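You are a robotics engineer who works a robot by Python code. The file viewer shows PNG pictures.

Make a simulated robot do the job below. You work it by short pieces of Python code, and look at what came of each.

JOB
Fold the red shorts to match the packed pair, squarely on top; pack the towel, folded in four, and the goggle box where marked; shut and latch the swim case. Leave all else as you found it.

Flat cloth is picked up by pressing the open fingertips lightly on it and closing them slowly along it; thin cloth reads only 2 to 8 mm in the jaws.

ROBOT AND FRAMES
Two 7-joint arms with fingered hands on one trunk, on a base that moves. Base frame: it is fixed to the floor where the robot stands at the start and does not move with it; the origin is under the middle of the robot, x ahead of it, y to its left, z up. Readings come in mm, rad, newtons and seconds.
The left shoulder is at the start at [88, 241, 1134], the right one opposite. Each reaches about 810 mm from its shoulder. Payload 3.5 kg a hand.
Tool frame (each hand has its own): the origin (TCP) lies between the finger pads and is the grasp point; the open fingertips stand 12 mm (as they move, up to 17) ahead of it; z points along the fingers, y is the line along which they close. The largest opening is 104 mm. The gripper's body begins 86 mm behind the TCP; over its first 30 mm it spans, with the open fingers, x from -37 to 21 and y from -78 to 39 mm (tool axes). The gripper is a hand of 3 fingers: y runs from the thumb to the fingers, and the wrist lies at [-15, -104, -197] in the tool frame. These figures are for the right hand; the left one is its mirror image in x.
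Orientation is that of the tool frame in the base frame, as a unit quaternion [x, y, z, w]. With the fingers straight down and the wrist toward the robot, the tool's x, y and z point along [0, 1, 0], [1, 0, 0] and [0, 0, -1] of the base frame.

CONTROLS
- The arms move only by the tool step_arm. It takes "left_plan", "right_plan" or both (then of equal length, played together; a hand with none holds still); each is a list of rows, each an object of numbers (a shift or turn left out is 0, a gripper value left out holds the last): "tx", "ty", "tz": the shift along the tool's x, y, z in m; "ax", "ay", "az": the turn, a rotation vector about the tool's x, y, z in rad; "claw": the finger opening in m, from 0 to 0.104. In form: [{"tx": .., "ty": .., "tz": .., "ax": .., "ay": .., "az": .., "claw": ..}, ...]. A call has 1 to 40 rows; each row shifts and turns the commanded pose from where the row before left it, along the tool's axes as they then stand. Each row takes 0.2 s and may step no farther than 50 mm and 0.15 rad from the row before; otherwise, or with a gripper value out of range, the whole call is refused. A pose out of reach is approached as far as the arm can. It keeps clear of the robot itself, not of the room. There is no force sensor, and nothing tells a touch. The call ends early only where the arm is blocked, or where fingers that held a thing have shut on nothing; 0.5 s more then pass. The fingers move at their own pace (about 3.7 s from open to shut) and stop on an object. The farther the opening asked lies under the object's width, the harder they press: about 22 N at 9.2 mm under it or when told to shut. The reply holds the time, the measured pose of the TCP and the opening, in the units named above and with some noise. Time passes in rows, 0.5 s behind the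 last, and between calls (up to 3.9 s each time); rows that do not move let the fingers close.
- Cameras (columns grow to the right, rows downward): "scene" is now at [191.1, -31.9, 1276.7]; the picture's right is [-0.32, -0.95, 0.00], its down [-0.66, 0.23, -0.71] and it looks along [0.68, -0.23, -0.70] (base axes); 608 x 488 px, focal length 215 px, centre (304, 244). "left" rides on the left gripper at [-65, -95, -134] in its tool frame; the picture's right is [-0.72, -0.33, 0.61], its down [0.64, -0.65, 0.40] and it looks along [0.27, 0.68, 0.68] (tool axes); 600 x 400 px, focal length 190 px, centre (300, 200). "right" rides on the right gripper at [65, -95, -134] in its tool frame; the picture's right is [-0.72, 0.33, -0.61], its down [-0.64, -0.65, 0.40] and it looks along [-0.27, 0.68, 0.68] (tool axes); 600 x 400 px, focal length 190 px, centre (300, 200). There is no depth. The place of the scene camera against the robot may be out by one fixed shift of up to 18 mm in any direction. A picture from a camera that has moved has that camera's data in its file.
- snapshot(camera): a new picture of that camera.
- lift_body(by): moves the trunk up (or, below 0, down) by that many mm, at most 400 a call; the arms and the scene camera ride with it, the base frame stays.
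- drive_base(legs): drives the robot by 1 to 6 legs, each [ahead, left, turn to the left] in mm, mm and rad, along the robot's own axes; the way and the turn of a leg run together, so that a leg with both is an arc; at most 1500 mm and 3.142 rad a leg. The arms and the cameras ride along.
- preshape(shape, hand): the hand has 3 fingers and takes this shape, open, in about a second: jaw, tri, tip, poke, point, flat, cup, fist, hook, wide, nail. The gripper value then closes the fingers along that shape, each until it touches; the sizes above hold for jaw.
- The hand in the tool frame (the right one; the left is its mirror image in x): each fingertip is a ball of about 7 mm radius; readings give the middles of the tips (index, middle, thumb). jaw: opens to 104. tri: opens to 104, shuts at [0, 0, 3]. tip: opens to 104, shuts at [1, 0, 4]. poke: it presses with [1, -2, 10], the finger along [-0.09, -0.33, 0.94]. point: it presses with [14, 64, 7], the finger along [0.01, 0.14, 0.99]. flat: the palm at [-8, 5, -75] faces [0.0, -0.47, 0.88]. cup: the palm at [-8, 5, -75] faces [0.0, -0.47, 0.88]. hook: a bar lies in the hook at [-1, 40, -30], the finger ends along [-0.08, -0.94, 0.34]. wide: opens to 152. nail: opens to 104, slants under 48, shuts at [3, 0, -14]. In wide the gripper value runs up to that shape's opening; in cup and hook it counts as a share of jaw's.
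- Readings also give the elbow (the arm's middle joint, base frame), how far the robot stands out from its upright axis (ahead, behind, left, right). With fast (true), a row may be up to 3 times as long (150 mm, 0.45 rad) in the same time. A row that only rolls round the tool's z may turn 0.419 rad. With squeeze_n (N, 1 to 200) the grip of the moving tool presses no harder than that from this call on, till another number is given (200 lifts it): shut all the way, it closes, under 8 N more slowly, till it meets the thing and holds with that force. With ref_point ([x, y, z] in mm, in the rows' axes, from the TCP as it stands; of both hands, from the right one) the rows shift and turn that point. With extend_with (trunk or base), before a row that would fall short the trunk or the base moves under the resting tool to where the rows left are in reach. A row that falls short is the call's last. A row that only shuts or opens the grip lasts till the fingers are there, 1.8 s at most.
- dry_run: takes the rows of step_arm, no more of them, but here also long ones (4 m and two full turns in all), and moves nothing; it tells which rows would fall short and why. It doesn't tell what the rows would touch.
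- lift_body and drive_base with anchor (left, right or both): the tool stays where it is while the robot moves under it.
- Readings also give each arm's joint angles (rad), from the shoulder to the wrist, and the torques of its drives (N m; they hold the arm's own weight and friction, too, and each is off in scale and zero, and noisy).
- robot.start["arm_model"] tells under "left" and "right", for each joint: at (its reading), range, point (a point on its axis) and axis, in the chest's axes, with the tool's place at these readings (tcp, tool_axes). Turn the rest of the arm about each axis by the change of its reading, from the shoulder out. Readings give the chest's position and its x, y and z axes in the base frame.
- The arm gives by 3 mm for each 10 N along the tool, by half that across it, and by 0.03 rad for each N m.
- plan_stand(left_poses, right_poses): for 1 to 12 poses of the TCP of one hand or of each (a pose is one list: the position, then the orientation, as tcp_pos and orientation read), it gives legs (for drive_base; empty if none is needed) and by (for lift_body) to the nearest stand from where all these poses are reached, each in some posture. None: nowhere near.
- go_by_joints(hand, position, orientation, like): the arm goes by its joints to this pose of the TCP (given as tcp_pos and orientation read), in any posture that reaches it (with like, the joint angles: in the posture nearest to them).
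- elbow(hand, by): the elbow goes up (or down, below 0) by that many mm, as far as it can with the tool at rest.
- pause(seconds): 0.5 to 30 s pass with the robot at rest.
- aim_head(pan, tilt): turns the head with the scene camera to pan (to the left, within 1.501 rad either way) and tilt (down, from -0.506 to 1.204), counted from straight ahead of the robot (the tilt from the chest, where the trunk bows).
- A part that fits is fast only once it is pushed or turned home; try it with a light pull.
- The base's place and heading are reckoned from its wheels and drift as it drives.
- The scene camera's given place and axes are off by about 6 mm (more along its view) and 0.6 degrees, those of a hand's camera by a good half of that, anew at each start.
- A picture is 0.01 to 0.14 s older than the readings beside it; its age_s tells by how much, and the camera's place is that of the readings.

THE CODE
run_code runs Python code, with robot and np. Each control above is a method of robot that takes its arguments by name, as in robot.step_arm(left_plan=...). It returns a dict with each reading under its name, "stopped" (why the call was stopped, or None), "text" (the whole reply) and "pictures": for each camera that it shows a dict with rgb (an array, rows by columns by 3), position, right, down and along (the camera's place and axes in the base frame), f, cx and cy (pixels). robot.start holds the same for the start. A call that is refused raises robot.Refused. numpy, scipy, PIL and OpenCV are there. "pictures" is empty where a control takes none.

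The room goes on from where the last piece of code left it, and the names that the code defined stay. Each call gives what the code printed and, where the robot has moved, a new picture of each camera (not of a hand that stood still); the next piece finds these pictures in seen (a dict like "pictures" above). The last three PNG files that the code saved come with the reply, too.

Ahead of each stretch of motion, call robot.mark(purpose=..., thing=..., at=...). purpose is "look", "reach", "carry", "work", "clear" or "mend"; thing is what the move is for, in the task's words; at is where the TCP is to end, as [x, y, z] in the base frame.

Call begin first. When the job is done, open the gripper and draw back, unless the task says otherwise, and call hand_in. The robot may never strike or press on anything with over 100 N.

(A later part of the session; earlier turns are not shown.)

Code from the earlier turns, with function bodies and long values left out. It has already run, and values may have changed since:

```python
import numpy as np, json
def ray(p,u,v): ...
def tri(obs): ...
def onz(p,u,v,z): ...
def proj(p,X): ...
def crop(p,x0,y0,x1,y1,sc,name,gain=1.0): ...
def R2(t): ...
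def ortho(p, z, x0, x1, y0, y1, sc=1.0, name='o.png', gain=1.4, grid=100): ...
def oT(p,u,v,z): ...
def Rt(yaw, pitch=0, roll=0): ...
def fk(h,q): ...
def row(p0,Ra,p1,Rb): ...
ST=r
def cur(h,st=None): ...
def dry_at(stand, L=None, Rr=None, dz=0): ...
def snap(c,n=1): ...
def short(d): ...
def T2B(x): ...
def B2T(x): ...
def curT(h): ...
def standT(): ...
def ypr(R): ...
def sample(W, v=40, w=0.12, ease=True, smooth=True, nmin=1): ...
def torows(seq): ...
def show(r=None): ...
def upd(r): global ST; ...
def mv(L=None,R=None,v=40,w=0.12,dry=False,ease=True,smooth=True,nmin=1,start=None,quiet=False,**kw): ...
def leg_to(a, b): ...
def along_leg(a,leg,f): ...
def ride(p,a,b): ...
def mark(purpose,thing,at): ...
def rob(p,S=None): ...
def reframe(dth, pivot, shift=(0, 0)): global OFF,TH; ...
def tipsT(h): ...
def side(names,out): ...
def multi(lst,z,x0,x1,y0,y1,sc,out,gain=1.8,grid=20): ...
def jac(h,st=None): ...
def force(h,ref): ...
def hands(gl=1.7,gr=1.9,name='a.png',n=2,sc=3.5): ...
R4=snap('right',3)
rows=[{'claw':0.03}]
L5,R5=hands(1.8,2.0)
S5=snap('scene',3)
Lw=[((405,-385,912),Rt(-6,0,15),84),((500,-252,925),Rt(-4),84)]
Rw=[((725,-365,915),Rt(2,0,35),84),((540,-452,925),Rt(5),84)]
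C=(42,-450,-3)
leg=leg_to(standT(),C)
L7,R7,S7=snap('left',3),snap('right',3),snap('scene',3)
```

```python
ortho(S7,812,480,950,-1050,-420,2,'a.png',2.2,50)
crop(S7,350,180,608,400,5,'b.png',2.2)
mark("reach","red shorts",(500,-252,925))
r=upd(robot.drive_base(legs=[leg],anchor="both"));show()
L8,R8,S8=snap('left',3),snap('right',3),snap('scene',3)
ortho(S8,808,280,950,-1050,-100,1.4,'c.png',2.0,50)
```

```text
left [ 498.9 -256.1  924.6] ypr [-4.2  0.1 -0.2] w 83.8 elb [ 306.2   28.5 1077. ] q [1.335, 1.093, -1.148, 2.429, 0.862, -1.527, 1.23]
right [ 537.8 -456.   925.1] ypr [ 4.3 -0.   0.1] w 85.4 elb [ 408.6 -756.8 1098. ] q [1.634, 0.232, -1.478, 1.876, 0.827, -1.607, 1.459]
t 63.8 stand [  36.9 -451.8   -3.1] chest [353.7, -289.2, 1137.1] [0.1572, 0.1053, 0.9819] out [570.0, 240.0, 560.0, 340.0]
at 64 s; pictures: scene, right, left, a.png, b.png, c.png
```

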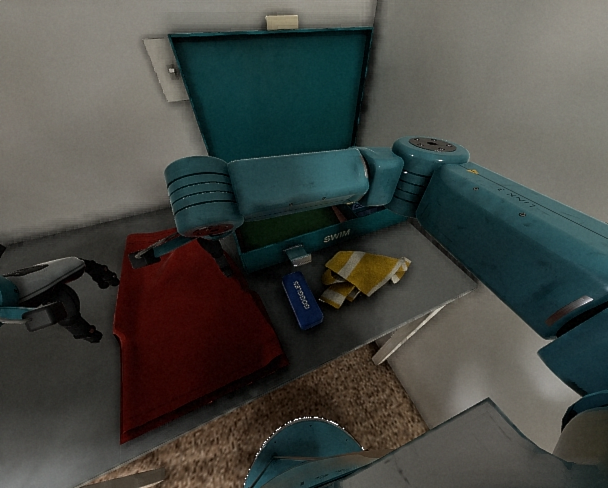

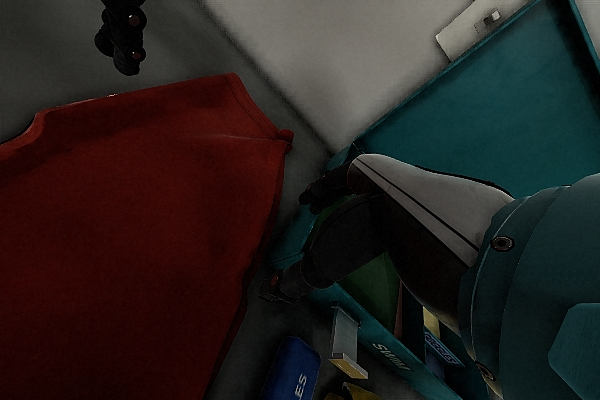

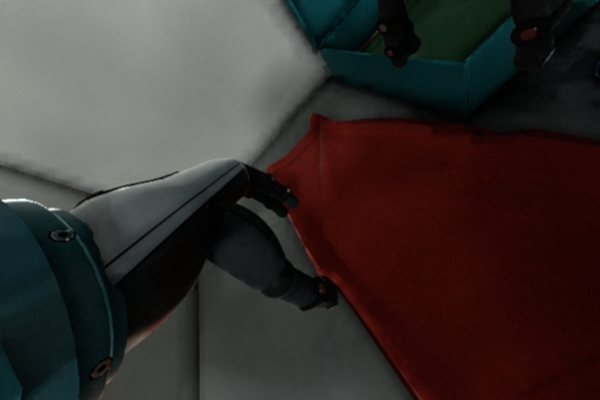

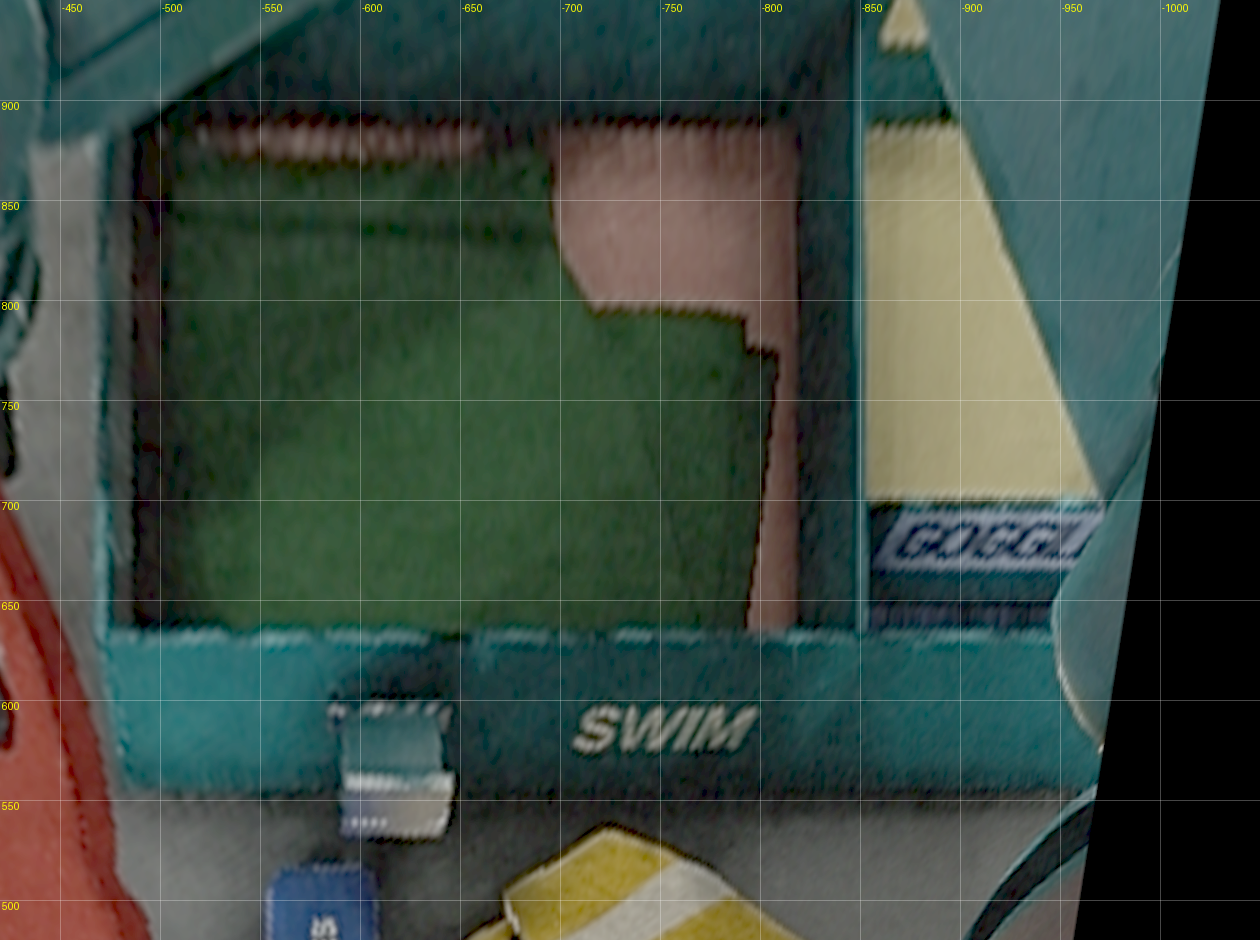

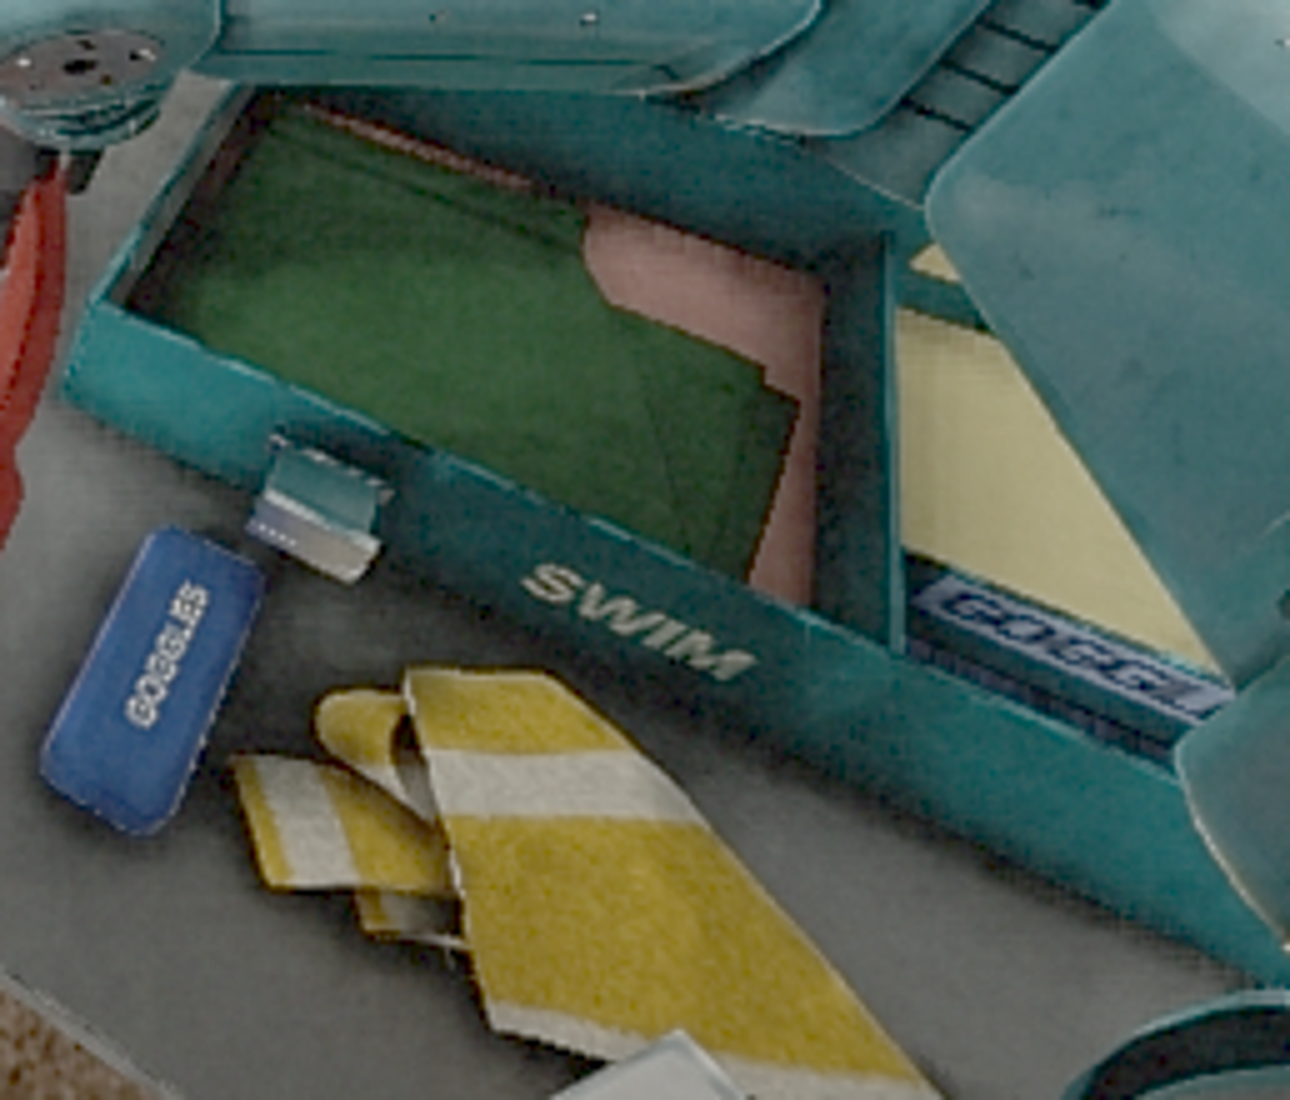

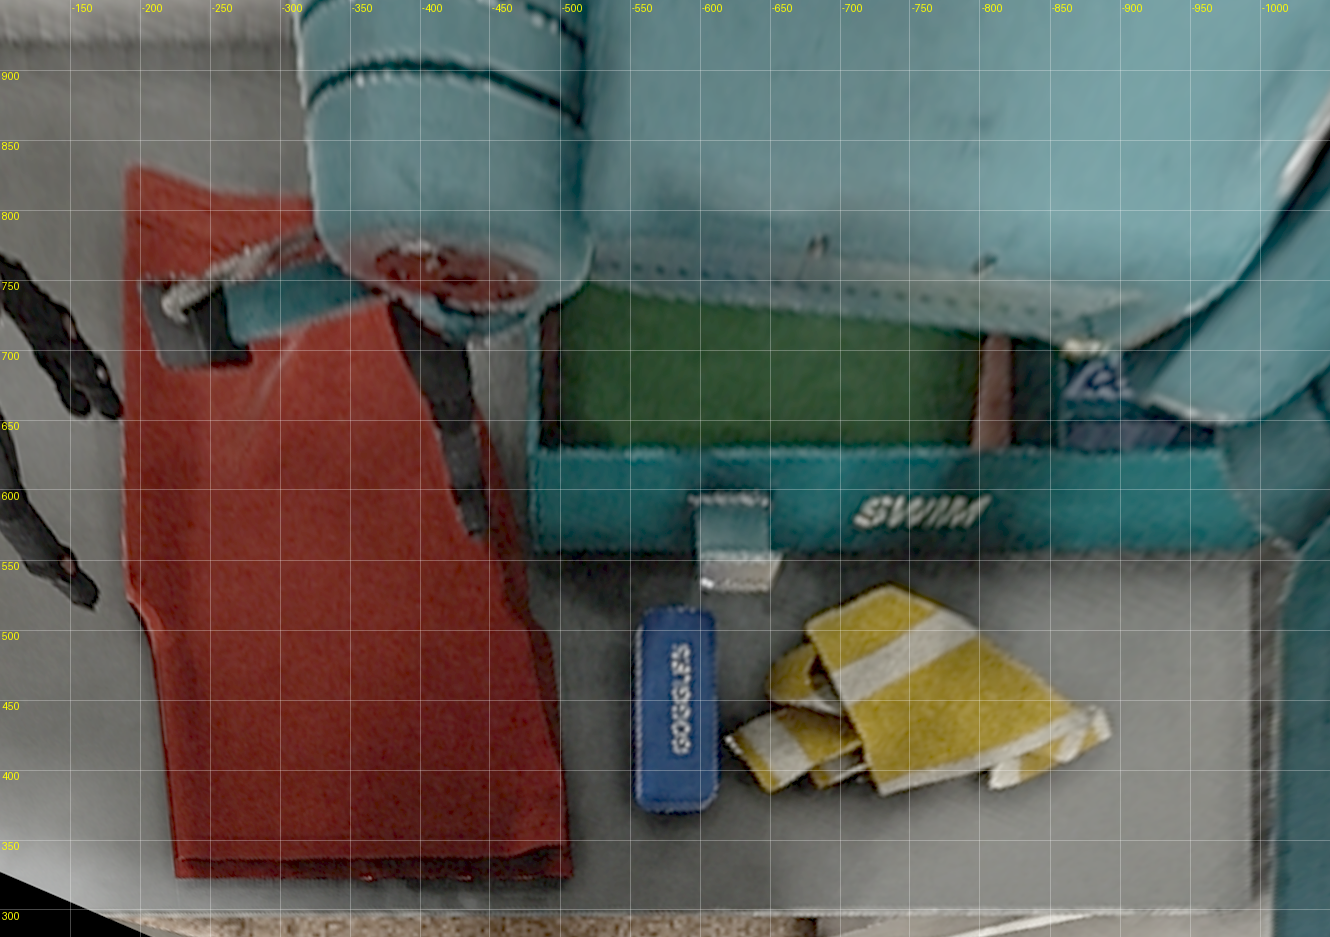

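```python
multi([L8,R8],808,400,700,-540,-140,1.7,'a.png',2.0,50)
mark("reach","red shorts",(530,-232,812))
Lw=[((527,-235,870),Rt(-3)),((531,-232,835),Rt(-2))];Rw=[((532,-444,870),Rt(6)),((531,-442,835),Rt(6))]
mv(L=Lw,R=Rw,v=30,dry=True)
r=mv(L=Lw,R=Rw,v=30);ref=ST
L9,R9=hands(2.0,2.2,'b.png')
multi([L9,R9],806,430,650,-540,-140,1.7,'c.png',2.2,50);print(tipsT('left'),tipsT('right'))
```

```text
5 rows: every row is in reach
["left joints allow a turn about the tool's z of: [4.014, -1.745]", "right joints allow a turn about the tool's z of: [1.745, -2.618]"]
left [ 530.8 -232.1  834.4] ypr [-2.1  0.1 -0.2] w 83.8 elb [ 288.8   30.4 1046. ] q [1.133, 1.103, -1.239, 2.243, 0.613, -1.285, 1.21]
right [ 531.2 -441.7  834.6] ypr [ 5.8 -0.   0. ] w 85.4 elb [ 401.2 -745.  1050. ] q [1.489, 0.197, -1.623, 1.81, 0.641, -1.48, 1.513]
t 65.3 stand [  36.9 -451.8   -3.1] chest [353.9, -289.1, 1136.9] [0.1574, 0.1055, 0.9819] out [570.0, 240.0, 560.0, 320.0]
[[ 579.2 -240.5  831.2]
 [ 579.9 -222.6  829.8]
 [ 480.1 -229.8  831.1]] [[ 579.4 -430.2  830.1]
 [ 581.2 -447.8  830.2]
 [ 481.1 -446.   832.1]]
at 65 s; pictures: scene, right, left, a.png, b.png, c.png
```

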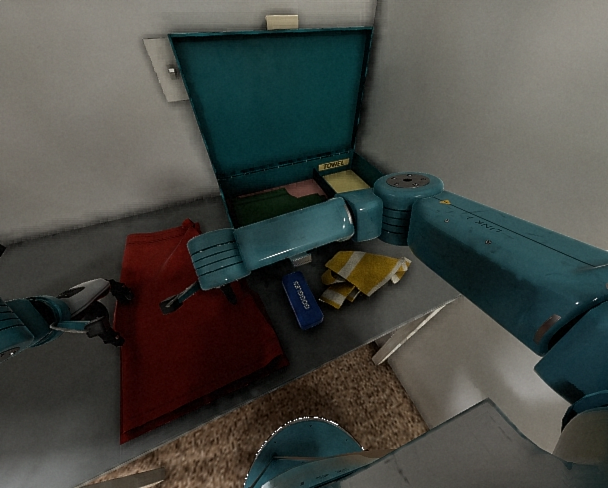

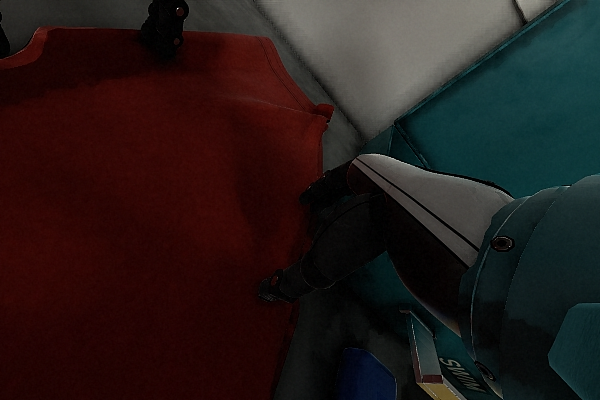

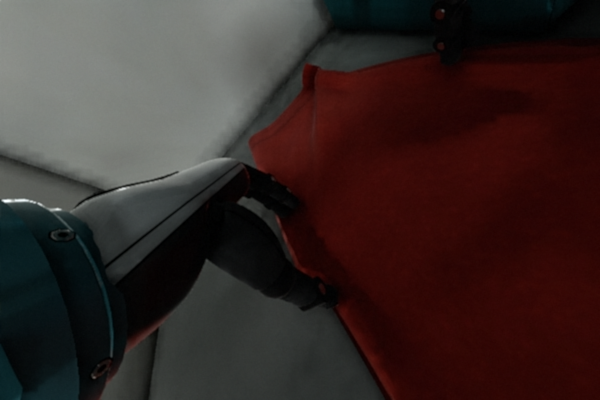

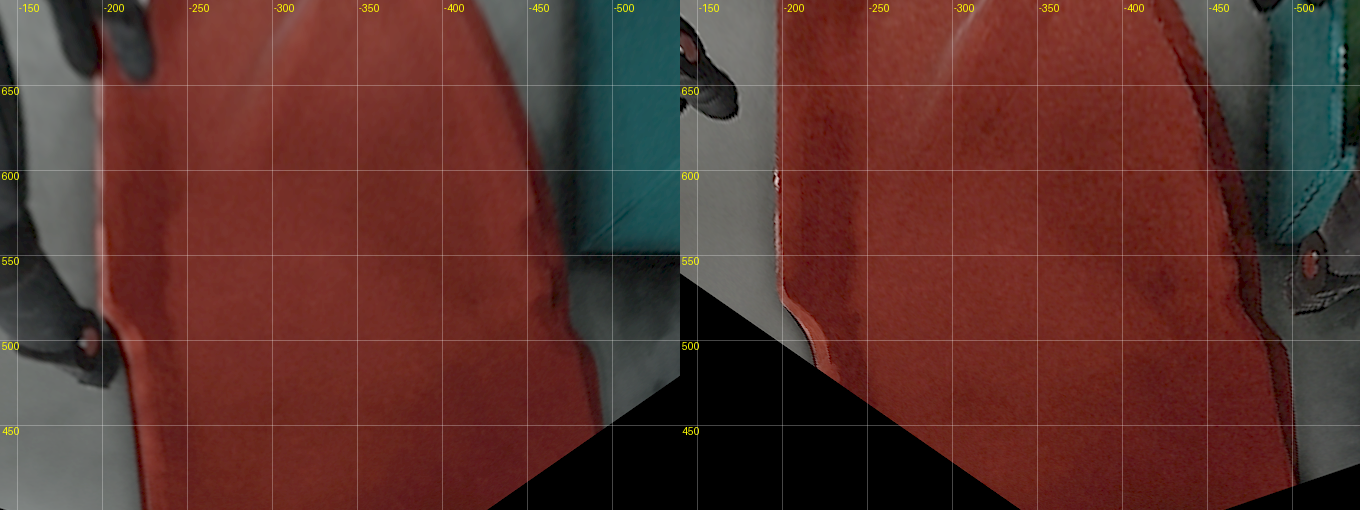

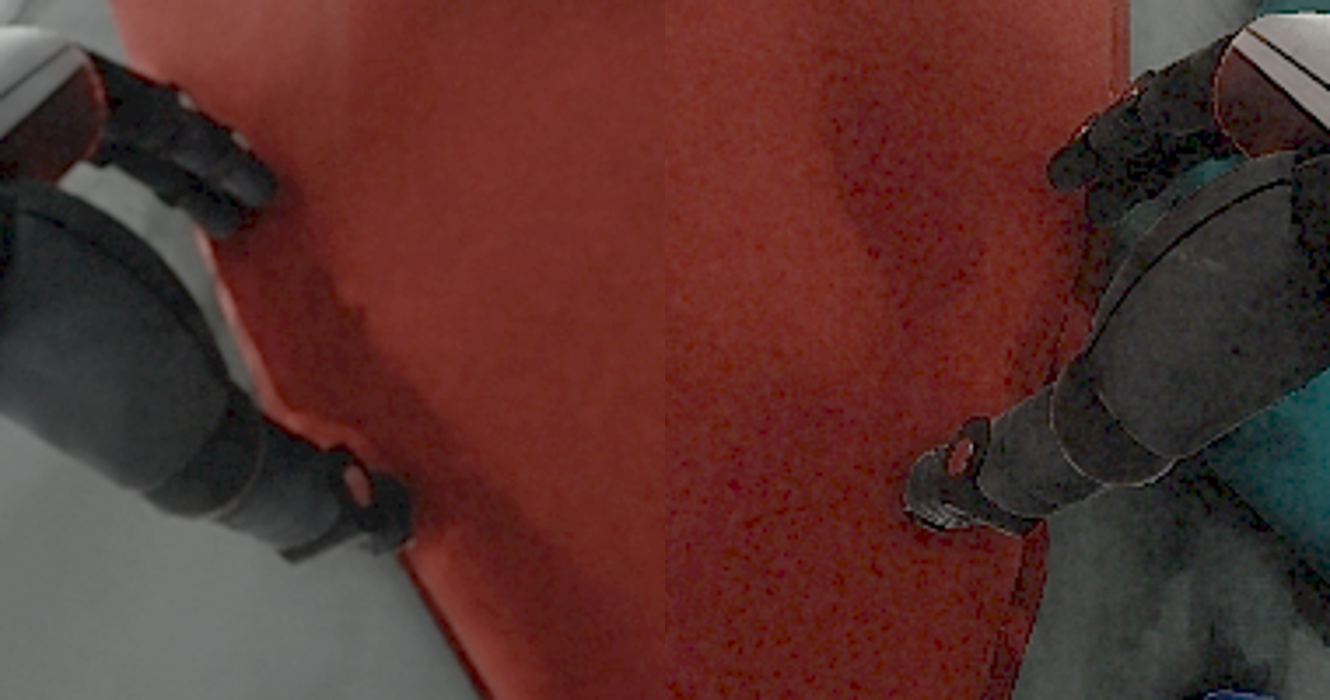

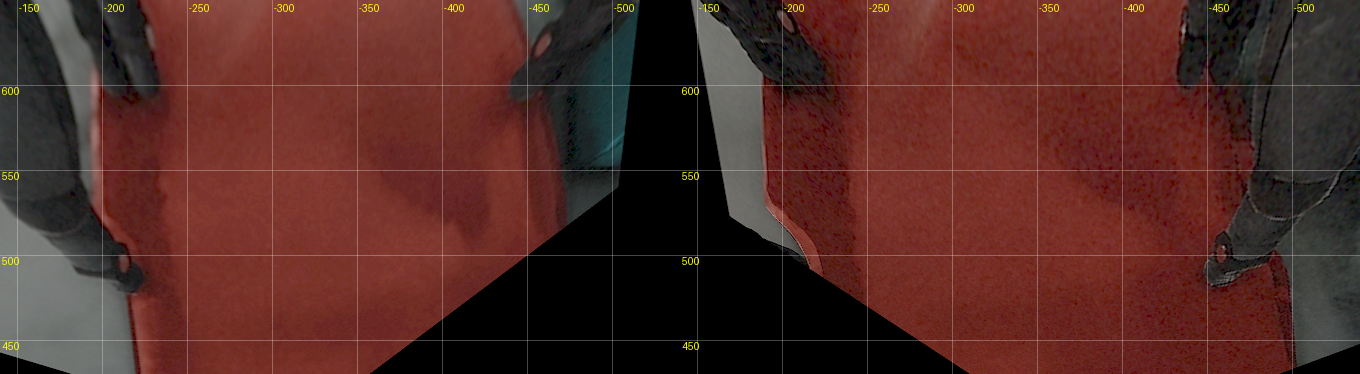

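```python
Lw=[((531,-240,809.5),Rt(-4))];Rw=[((531,-441,809.5),Rt(6))]
mv(L=Lw,R=Rw,v=12,dry=True)
r=mv(L=Lw,R=Rw,v=12);print(force('left',ref),force('right',ref))
```

```text
4 rows: every row is in reach
["left joints allow a turn about the tool's z of: [3.84, -1.92]", "right joints allow a turn about the tool's z of: [1.745, -2.618]"]
left [ 531.5 -239.1  813.9] ypr [-3.8  0.3  0.4] w 83.6 elb [ 291.8   24.4 1035. ] q [1.093, 1.066, -1.262, 2.204, 0.548, -1.253, 1.201]
right [ 531.3 -441.3  814. ] ypr [6.3 0.5 0.1] w 84.9 elb [ 397.6 -744.8 1038. ] q [1.447, 0.195, -1.649, 1.782, 0.588, -1.44, 1.513]
t 66.6 stand [  36.9 -451.6   -3.1] chest [352.9, -289.9, 1137.1] [0.1564, 0.1046, 0.9821] out [570.0, 240.0, 560.0, 320.0]
[-3.   4.5 10.4] [-0.6 -2.3 10.4]
at 67 s; pictures: scene, right, left
```

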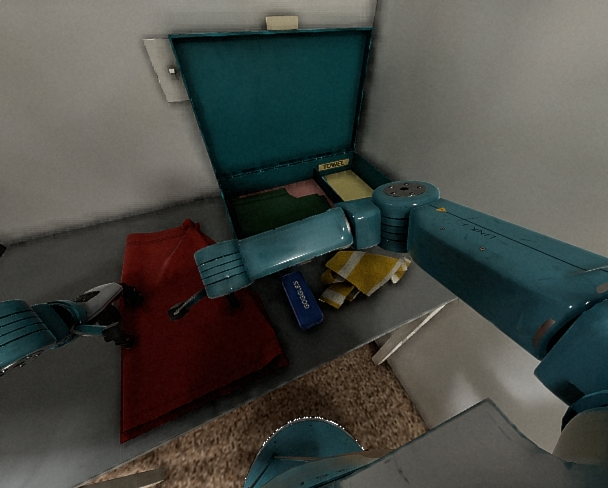

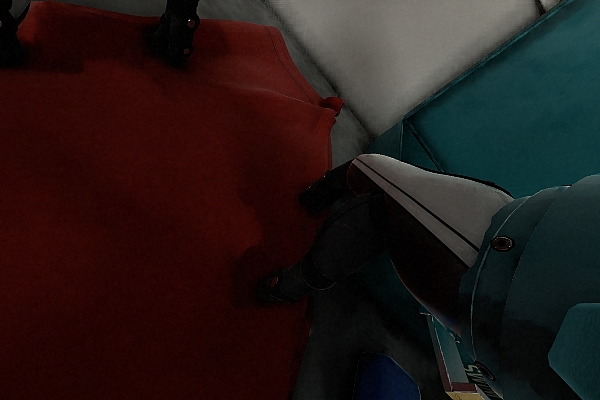

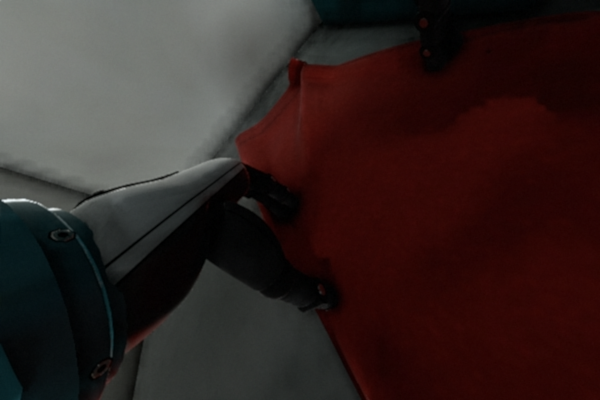

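```python
mark("work","red shorts",(531,-240,812))
rows=[{'claw':c/1000} for c in np.arange(79,28,-5.0)]+[{'claw':0.0}]
r=upd(robot.step_arm(left_plan=rows,right_plan=rows));show()
print(force('left',ref),force('right',ref));print(r['left_fingertips'],r['right_fingertips'])
La,Ra=hands(2.0,2.4)
crop(La,200,0,600,400,2.5,'b.png',2.2);crop(Ra,0,0,400,400,2.5,'c.png',2.4)
```

```text
["left joints allow a turn about the tool's z of: [3.84, -1.92]", "right joints allow a turn about the tool's z of: [1.745, -2.618]"]
left [ 532.1 -240.8  814.7] ypr [-4.1  0.3  0.2] w 11.2 elb [ 291.8   24.4 1035. ] q [1.096, 1.066, -1.26, 2.204, 0.555, -1.248, 1.194]
right [ 532.2 -440.6  815.4] ypr [6.3 0.4 0.3] w 3.3 elb [ 397.6 -744.8 1039. ] q [1.45, 0.194, -1.646, 1.78, 0.59, -1.44, 1.513]
t 74.0 stand [  36.9 -451.8   -3.1] chest [353.3, -290.0, 1137.0] [0.1568, 0.1046, 0.9821] out [540.0, 240.0, 560.0, 320.0]
[0.4 0.3 7.8] [ 0.9 -1.2 12.6]
[[-6.5, 11.7, 4.0], [10.8, 12.9, 3.1], [-1.4, -6.9, 1.5]] [[9.6, 5.6, 4.1], [-12.0, 8.2, 5.0], [1.7, -11.7, 3.0]]
at 74 s; pictures: scene, right, left, a.png, b.png, c.png
```

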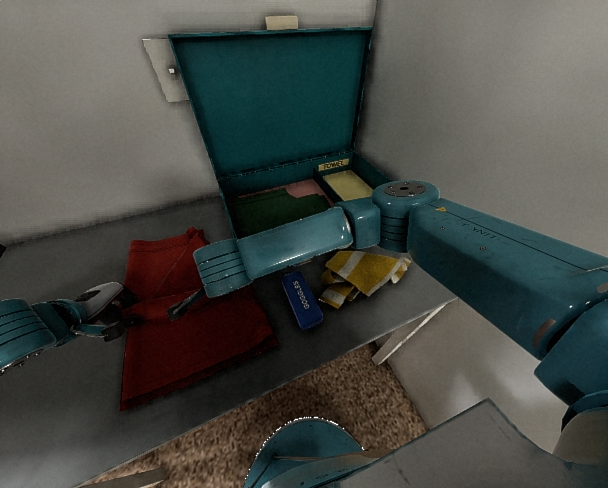

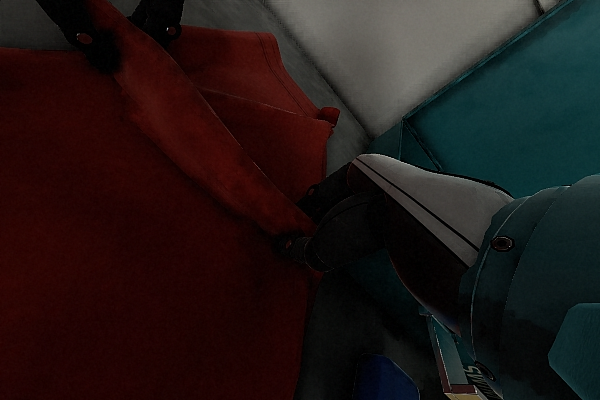

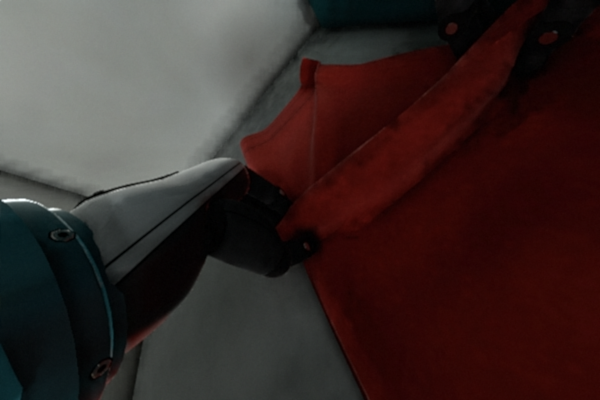

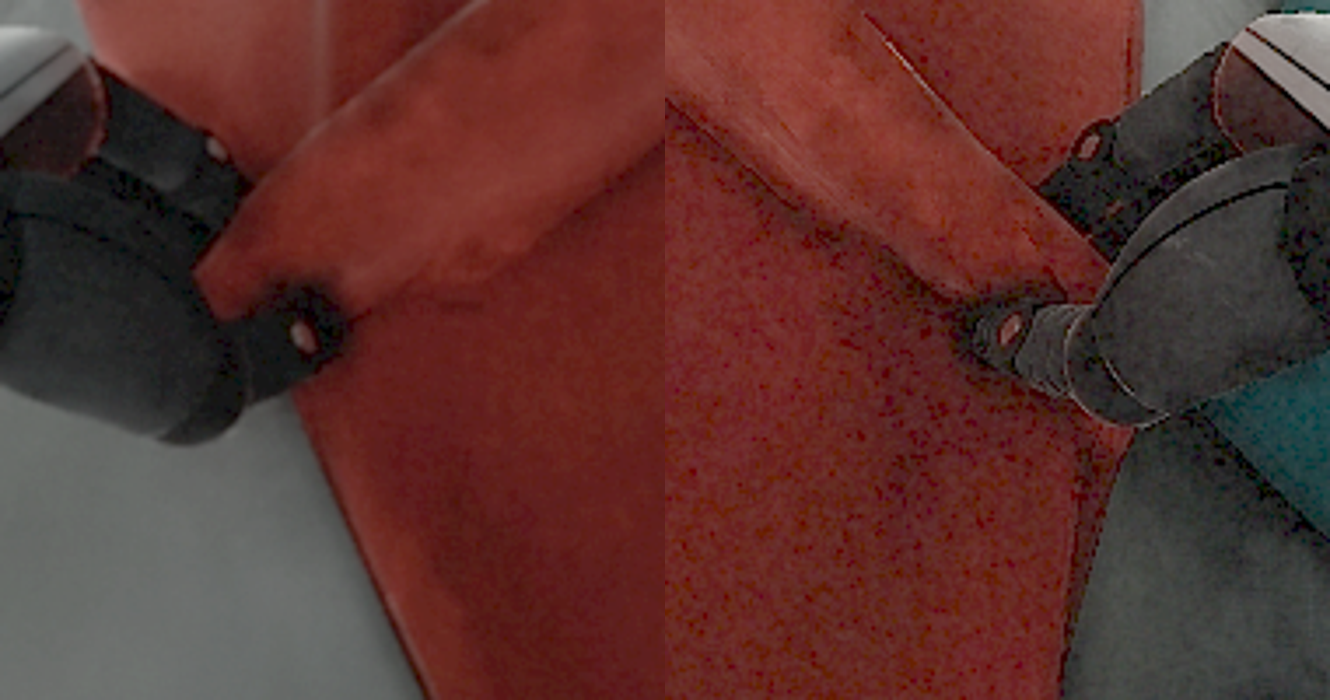

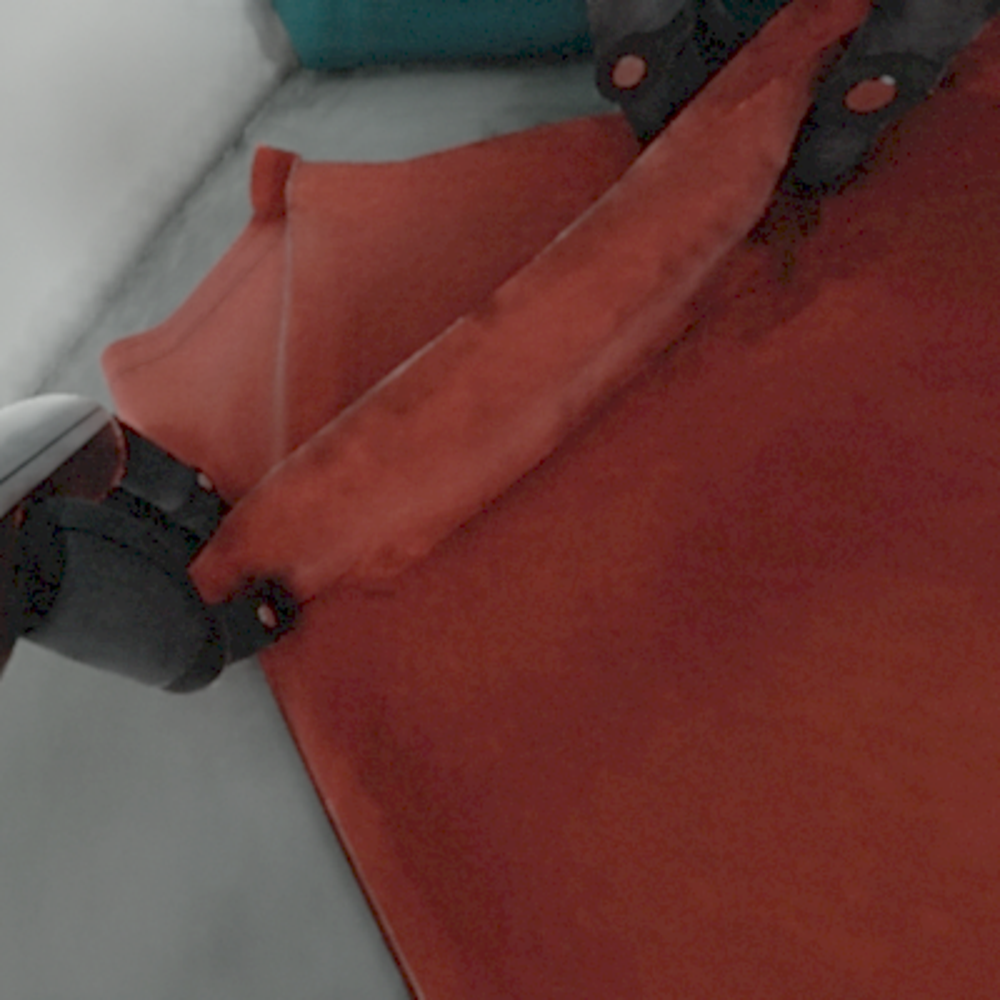

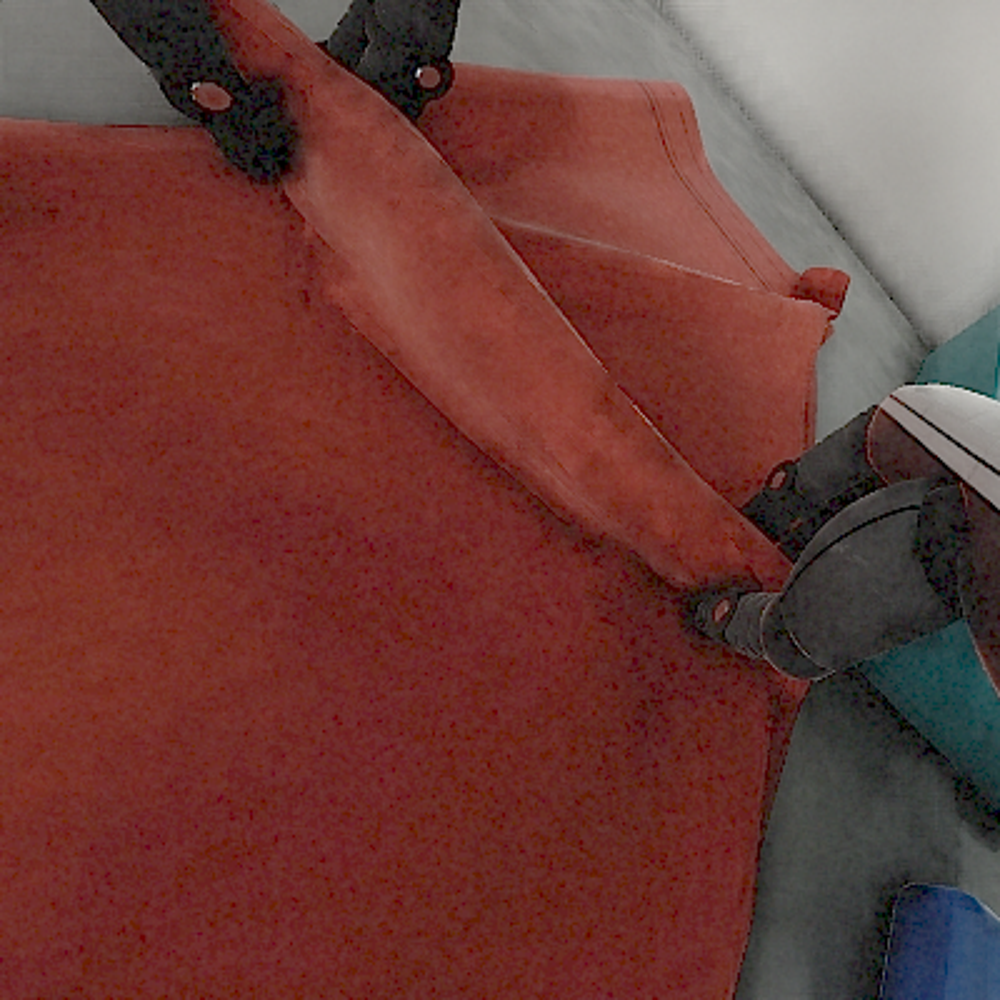

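```python
Lw=[((533,-240,880),Rt(-4,3)),((548,-240,1020),Rt(-4,14)),((585,-250,1150),Rt(-4,25))]
Rw=[((533,-441,880),Rt(6,3)),((548,-441,1020),Rt(6,14)),((585,-451,1150),Rt(6,25))]
mv(L=Lw,R=Rw,v=28,dry=True)
mark("carry","red shorts",Lw[-1][0])
r=mv(L=Lw,R=Rw,v=28)
Sa=snap('scene',3);crop(Sa,0,0,608,488,2,'a.png',1.9)
```

```text
14 rows: every row is in reach
["left joints allow a turn about the tool's z of: [3.84, -2.269]", "right joints allow a turn about the tool's z of: [1.92, -2.618]"]
left [ 586.7 -249.1 1144.5] ypr [-4.1 24.6  0.1] w 8.8 elb [ 338.7   10.3 1143. ] q [1.719, 0.988, -0.937, 2.225, 0.93, -1.588, 1.028]
right [ 585.4 -449.6 1143.6] ypr [ 6.2 24.6 -0.3] w 1.1 elb [ 403.6 -751.8 1202.1] q [1.965, 0.215, -1.286, 1.85, 0.778, -1.665, 1.328]
t 77.3 stand [  36.9 -451.8   -3.1] chest [353.8, -288.9, 1137.1] [0.1572, 0.1055, 0.9819] out [580.0, 240.0, 550.0, 340.0]
at 78 s; pictures: scene, right, left, a.png
```

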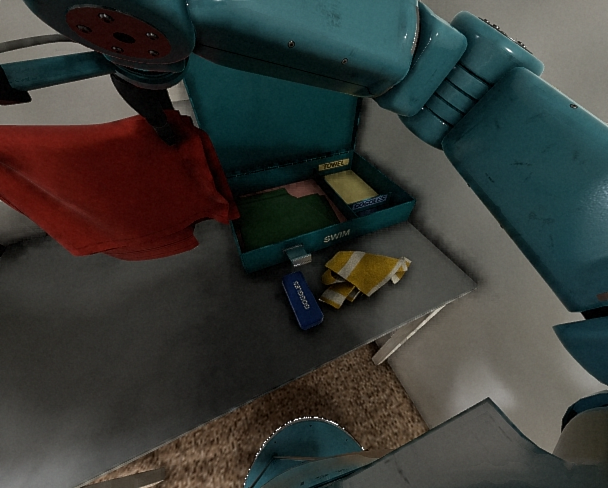

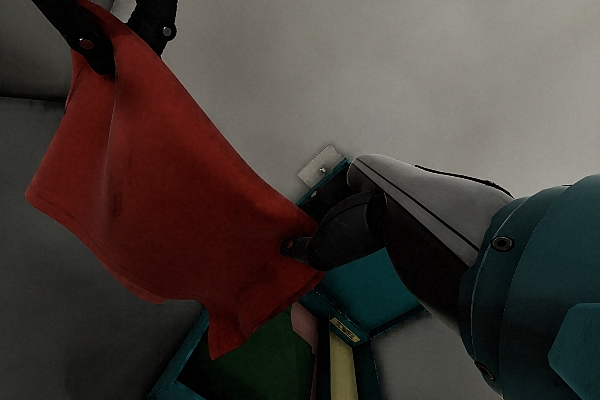

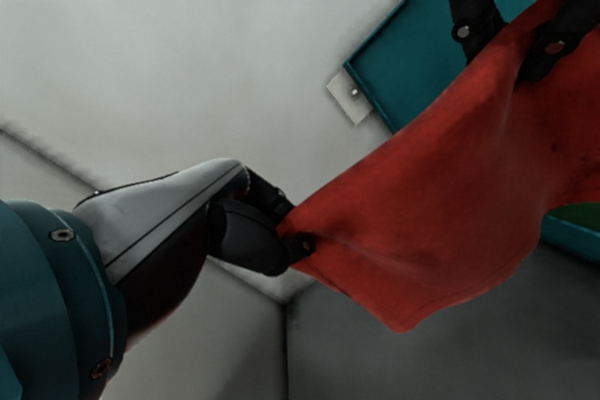

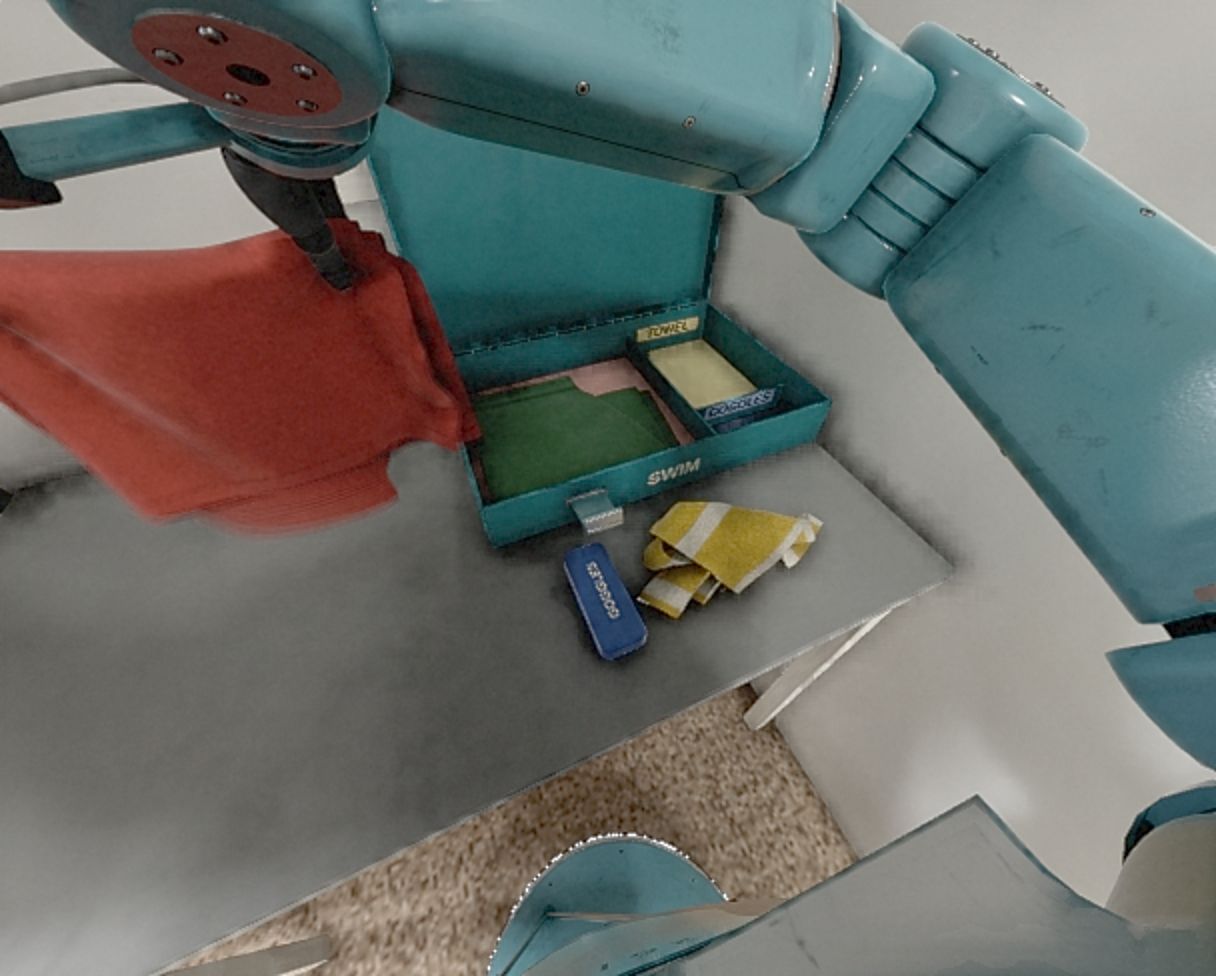

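```python
Lb=seen['left'];Rb=seen['right']
x,e=tri([(S8,168,33),(Lb,343,64),(Rb,346,158)]);print('lidTL',B2T(x),e)
x,e=tri([(S8,372,28),(R8,551,-2)]);print('lidTR',B2T(x),e)
x,e=tri([(Sa,352,150),(Rb,371,338)]);print('hingeR',B2T(x),e)
x,e=tri([(Sa,241,253.5),(Rb,176,380)]);print('FLtop',B2T(x),e)
multi([Sa,Rb],812,520,930,-1020,-440,1.25,'a.png',2.2,50)
Lw=[((680,-400,1165),Rt(-4,30)),((790,-530,1160),Rt(-4,36)),((812,-543,1110),Rt(-4,38))]
Rw=[((680,-601,1165),Rt(6,30)),((790,-731,1160),Rt(6,36)),((812,-744,1110),Rt(6,38))]
mv(L=Lw,R=Rw,v=28,dry=True)
```

```text
lidTL [ 919.  -484.8 1217.1] [4.7 4.1 4.8]
lidTR [ 352.6 -472.6 1156.3] [143. 143.]
hingeR [ 864.8 -961.7  905.9] [0.8 0.8]
FLtop [ 560.6 -486.4  888.2] [1.8 1.8]
17 rows: every row is in reach
at 80 s; pictures: scene, a.png
```

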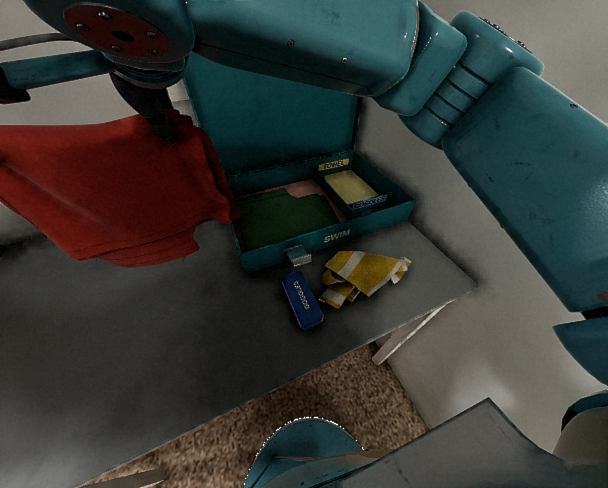

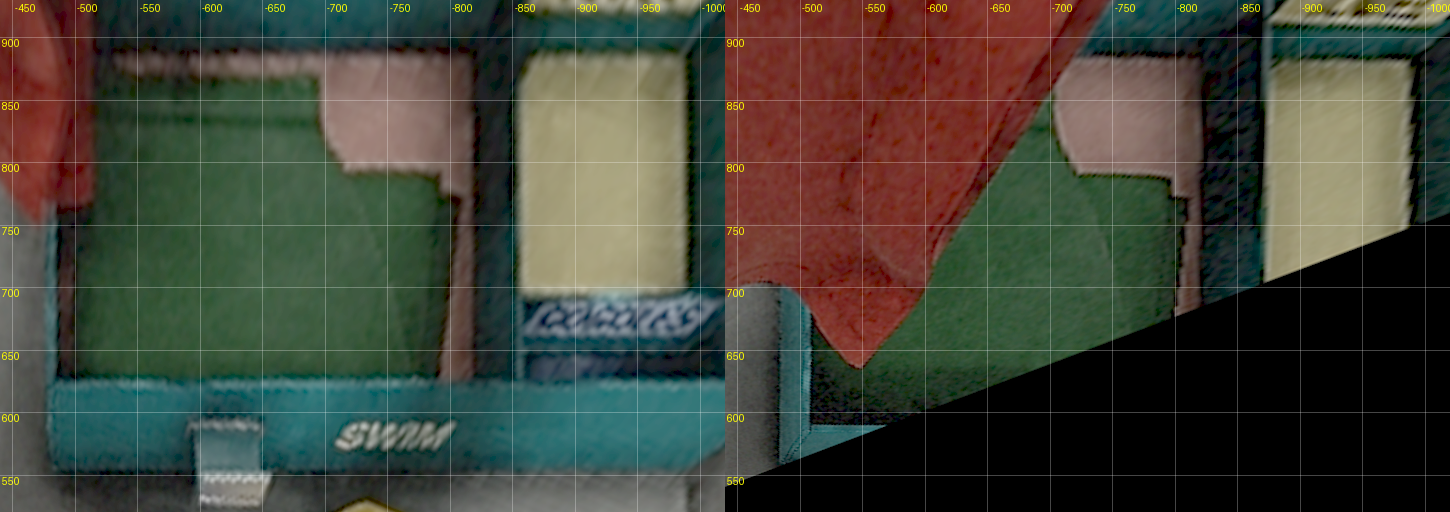

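```python
Lw=[((680,-400,1165),Rt(-3,30)),((790,-530,1160),Rt(-2,36)),((812,-544,1110),Rt(-2,38))]
Rw=[((680,-601,1165),Rt(4,30)),((790,-731,1160),Rt(2,36)),((812,-745,1110),Rt(2,38))]
mark("carry","red shorts",Lw[-1][0])
r=mv(L=Lw,R=Rw,v=28)
Sa=snap('scene',1);crop(Sa,150,60,450,320,4,'a.png',1.9)
La,Ra=snap('left'),snap('right');crop(La,200,0,600,400,2.5,'b.png',2.0);crop(Ra,0,0,400,400,2.5,'c.png',2.0)
```

```text
["left joints allow a turn about the tool's z of: [0.698, -0.175]", "right joints allow a turn about the tool's z of: [1.571, -0.349]"]
left [ 812.7 -543.5 1109.9] ypr [-1.5 37.7 -0.1] w 7.3 elb [ 424.1 -315.4 1170. ] q [1.878, -0.176, -1.517, 0.705, 0.45, -0.981, 1.25]
right [ 811.5 -745.4 1110.6] ypr [ 2.2 37.9 -0.1] w 1.1 elb [ 360.2 -874.3 1131. ] q [1.714, 0.654, -1.243, 1.244, 0.695, -0.71, 0.738]
t 83.9 stand [  36.9 -451.8   -3.1] chest [353.7, -289.3, 1137.9] [0.1567, 0.1049, 0.9821] out [810.0, 240.0, 300.0, 480.0]
at 85 s; pictures: scene, right, left, a.png, b.png, c.png
```

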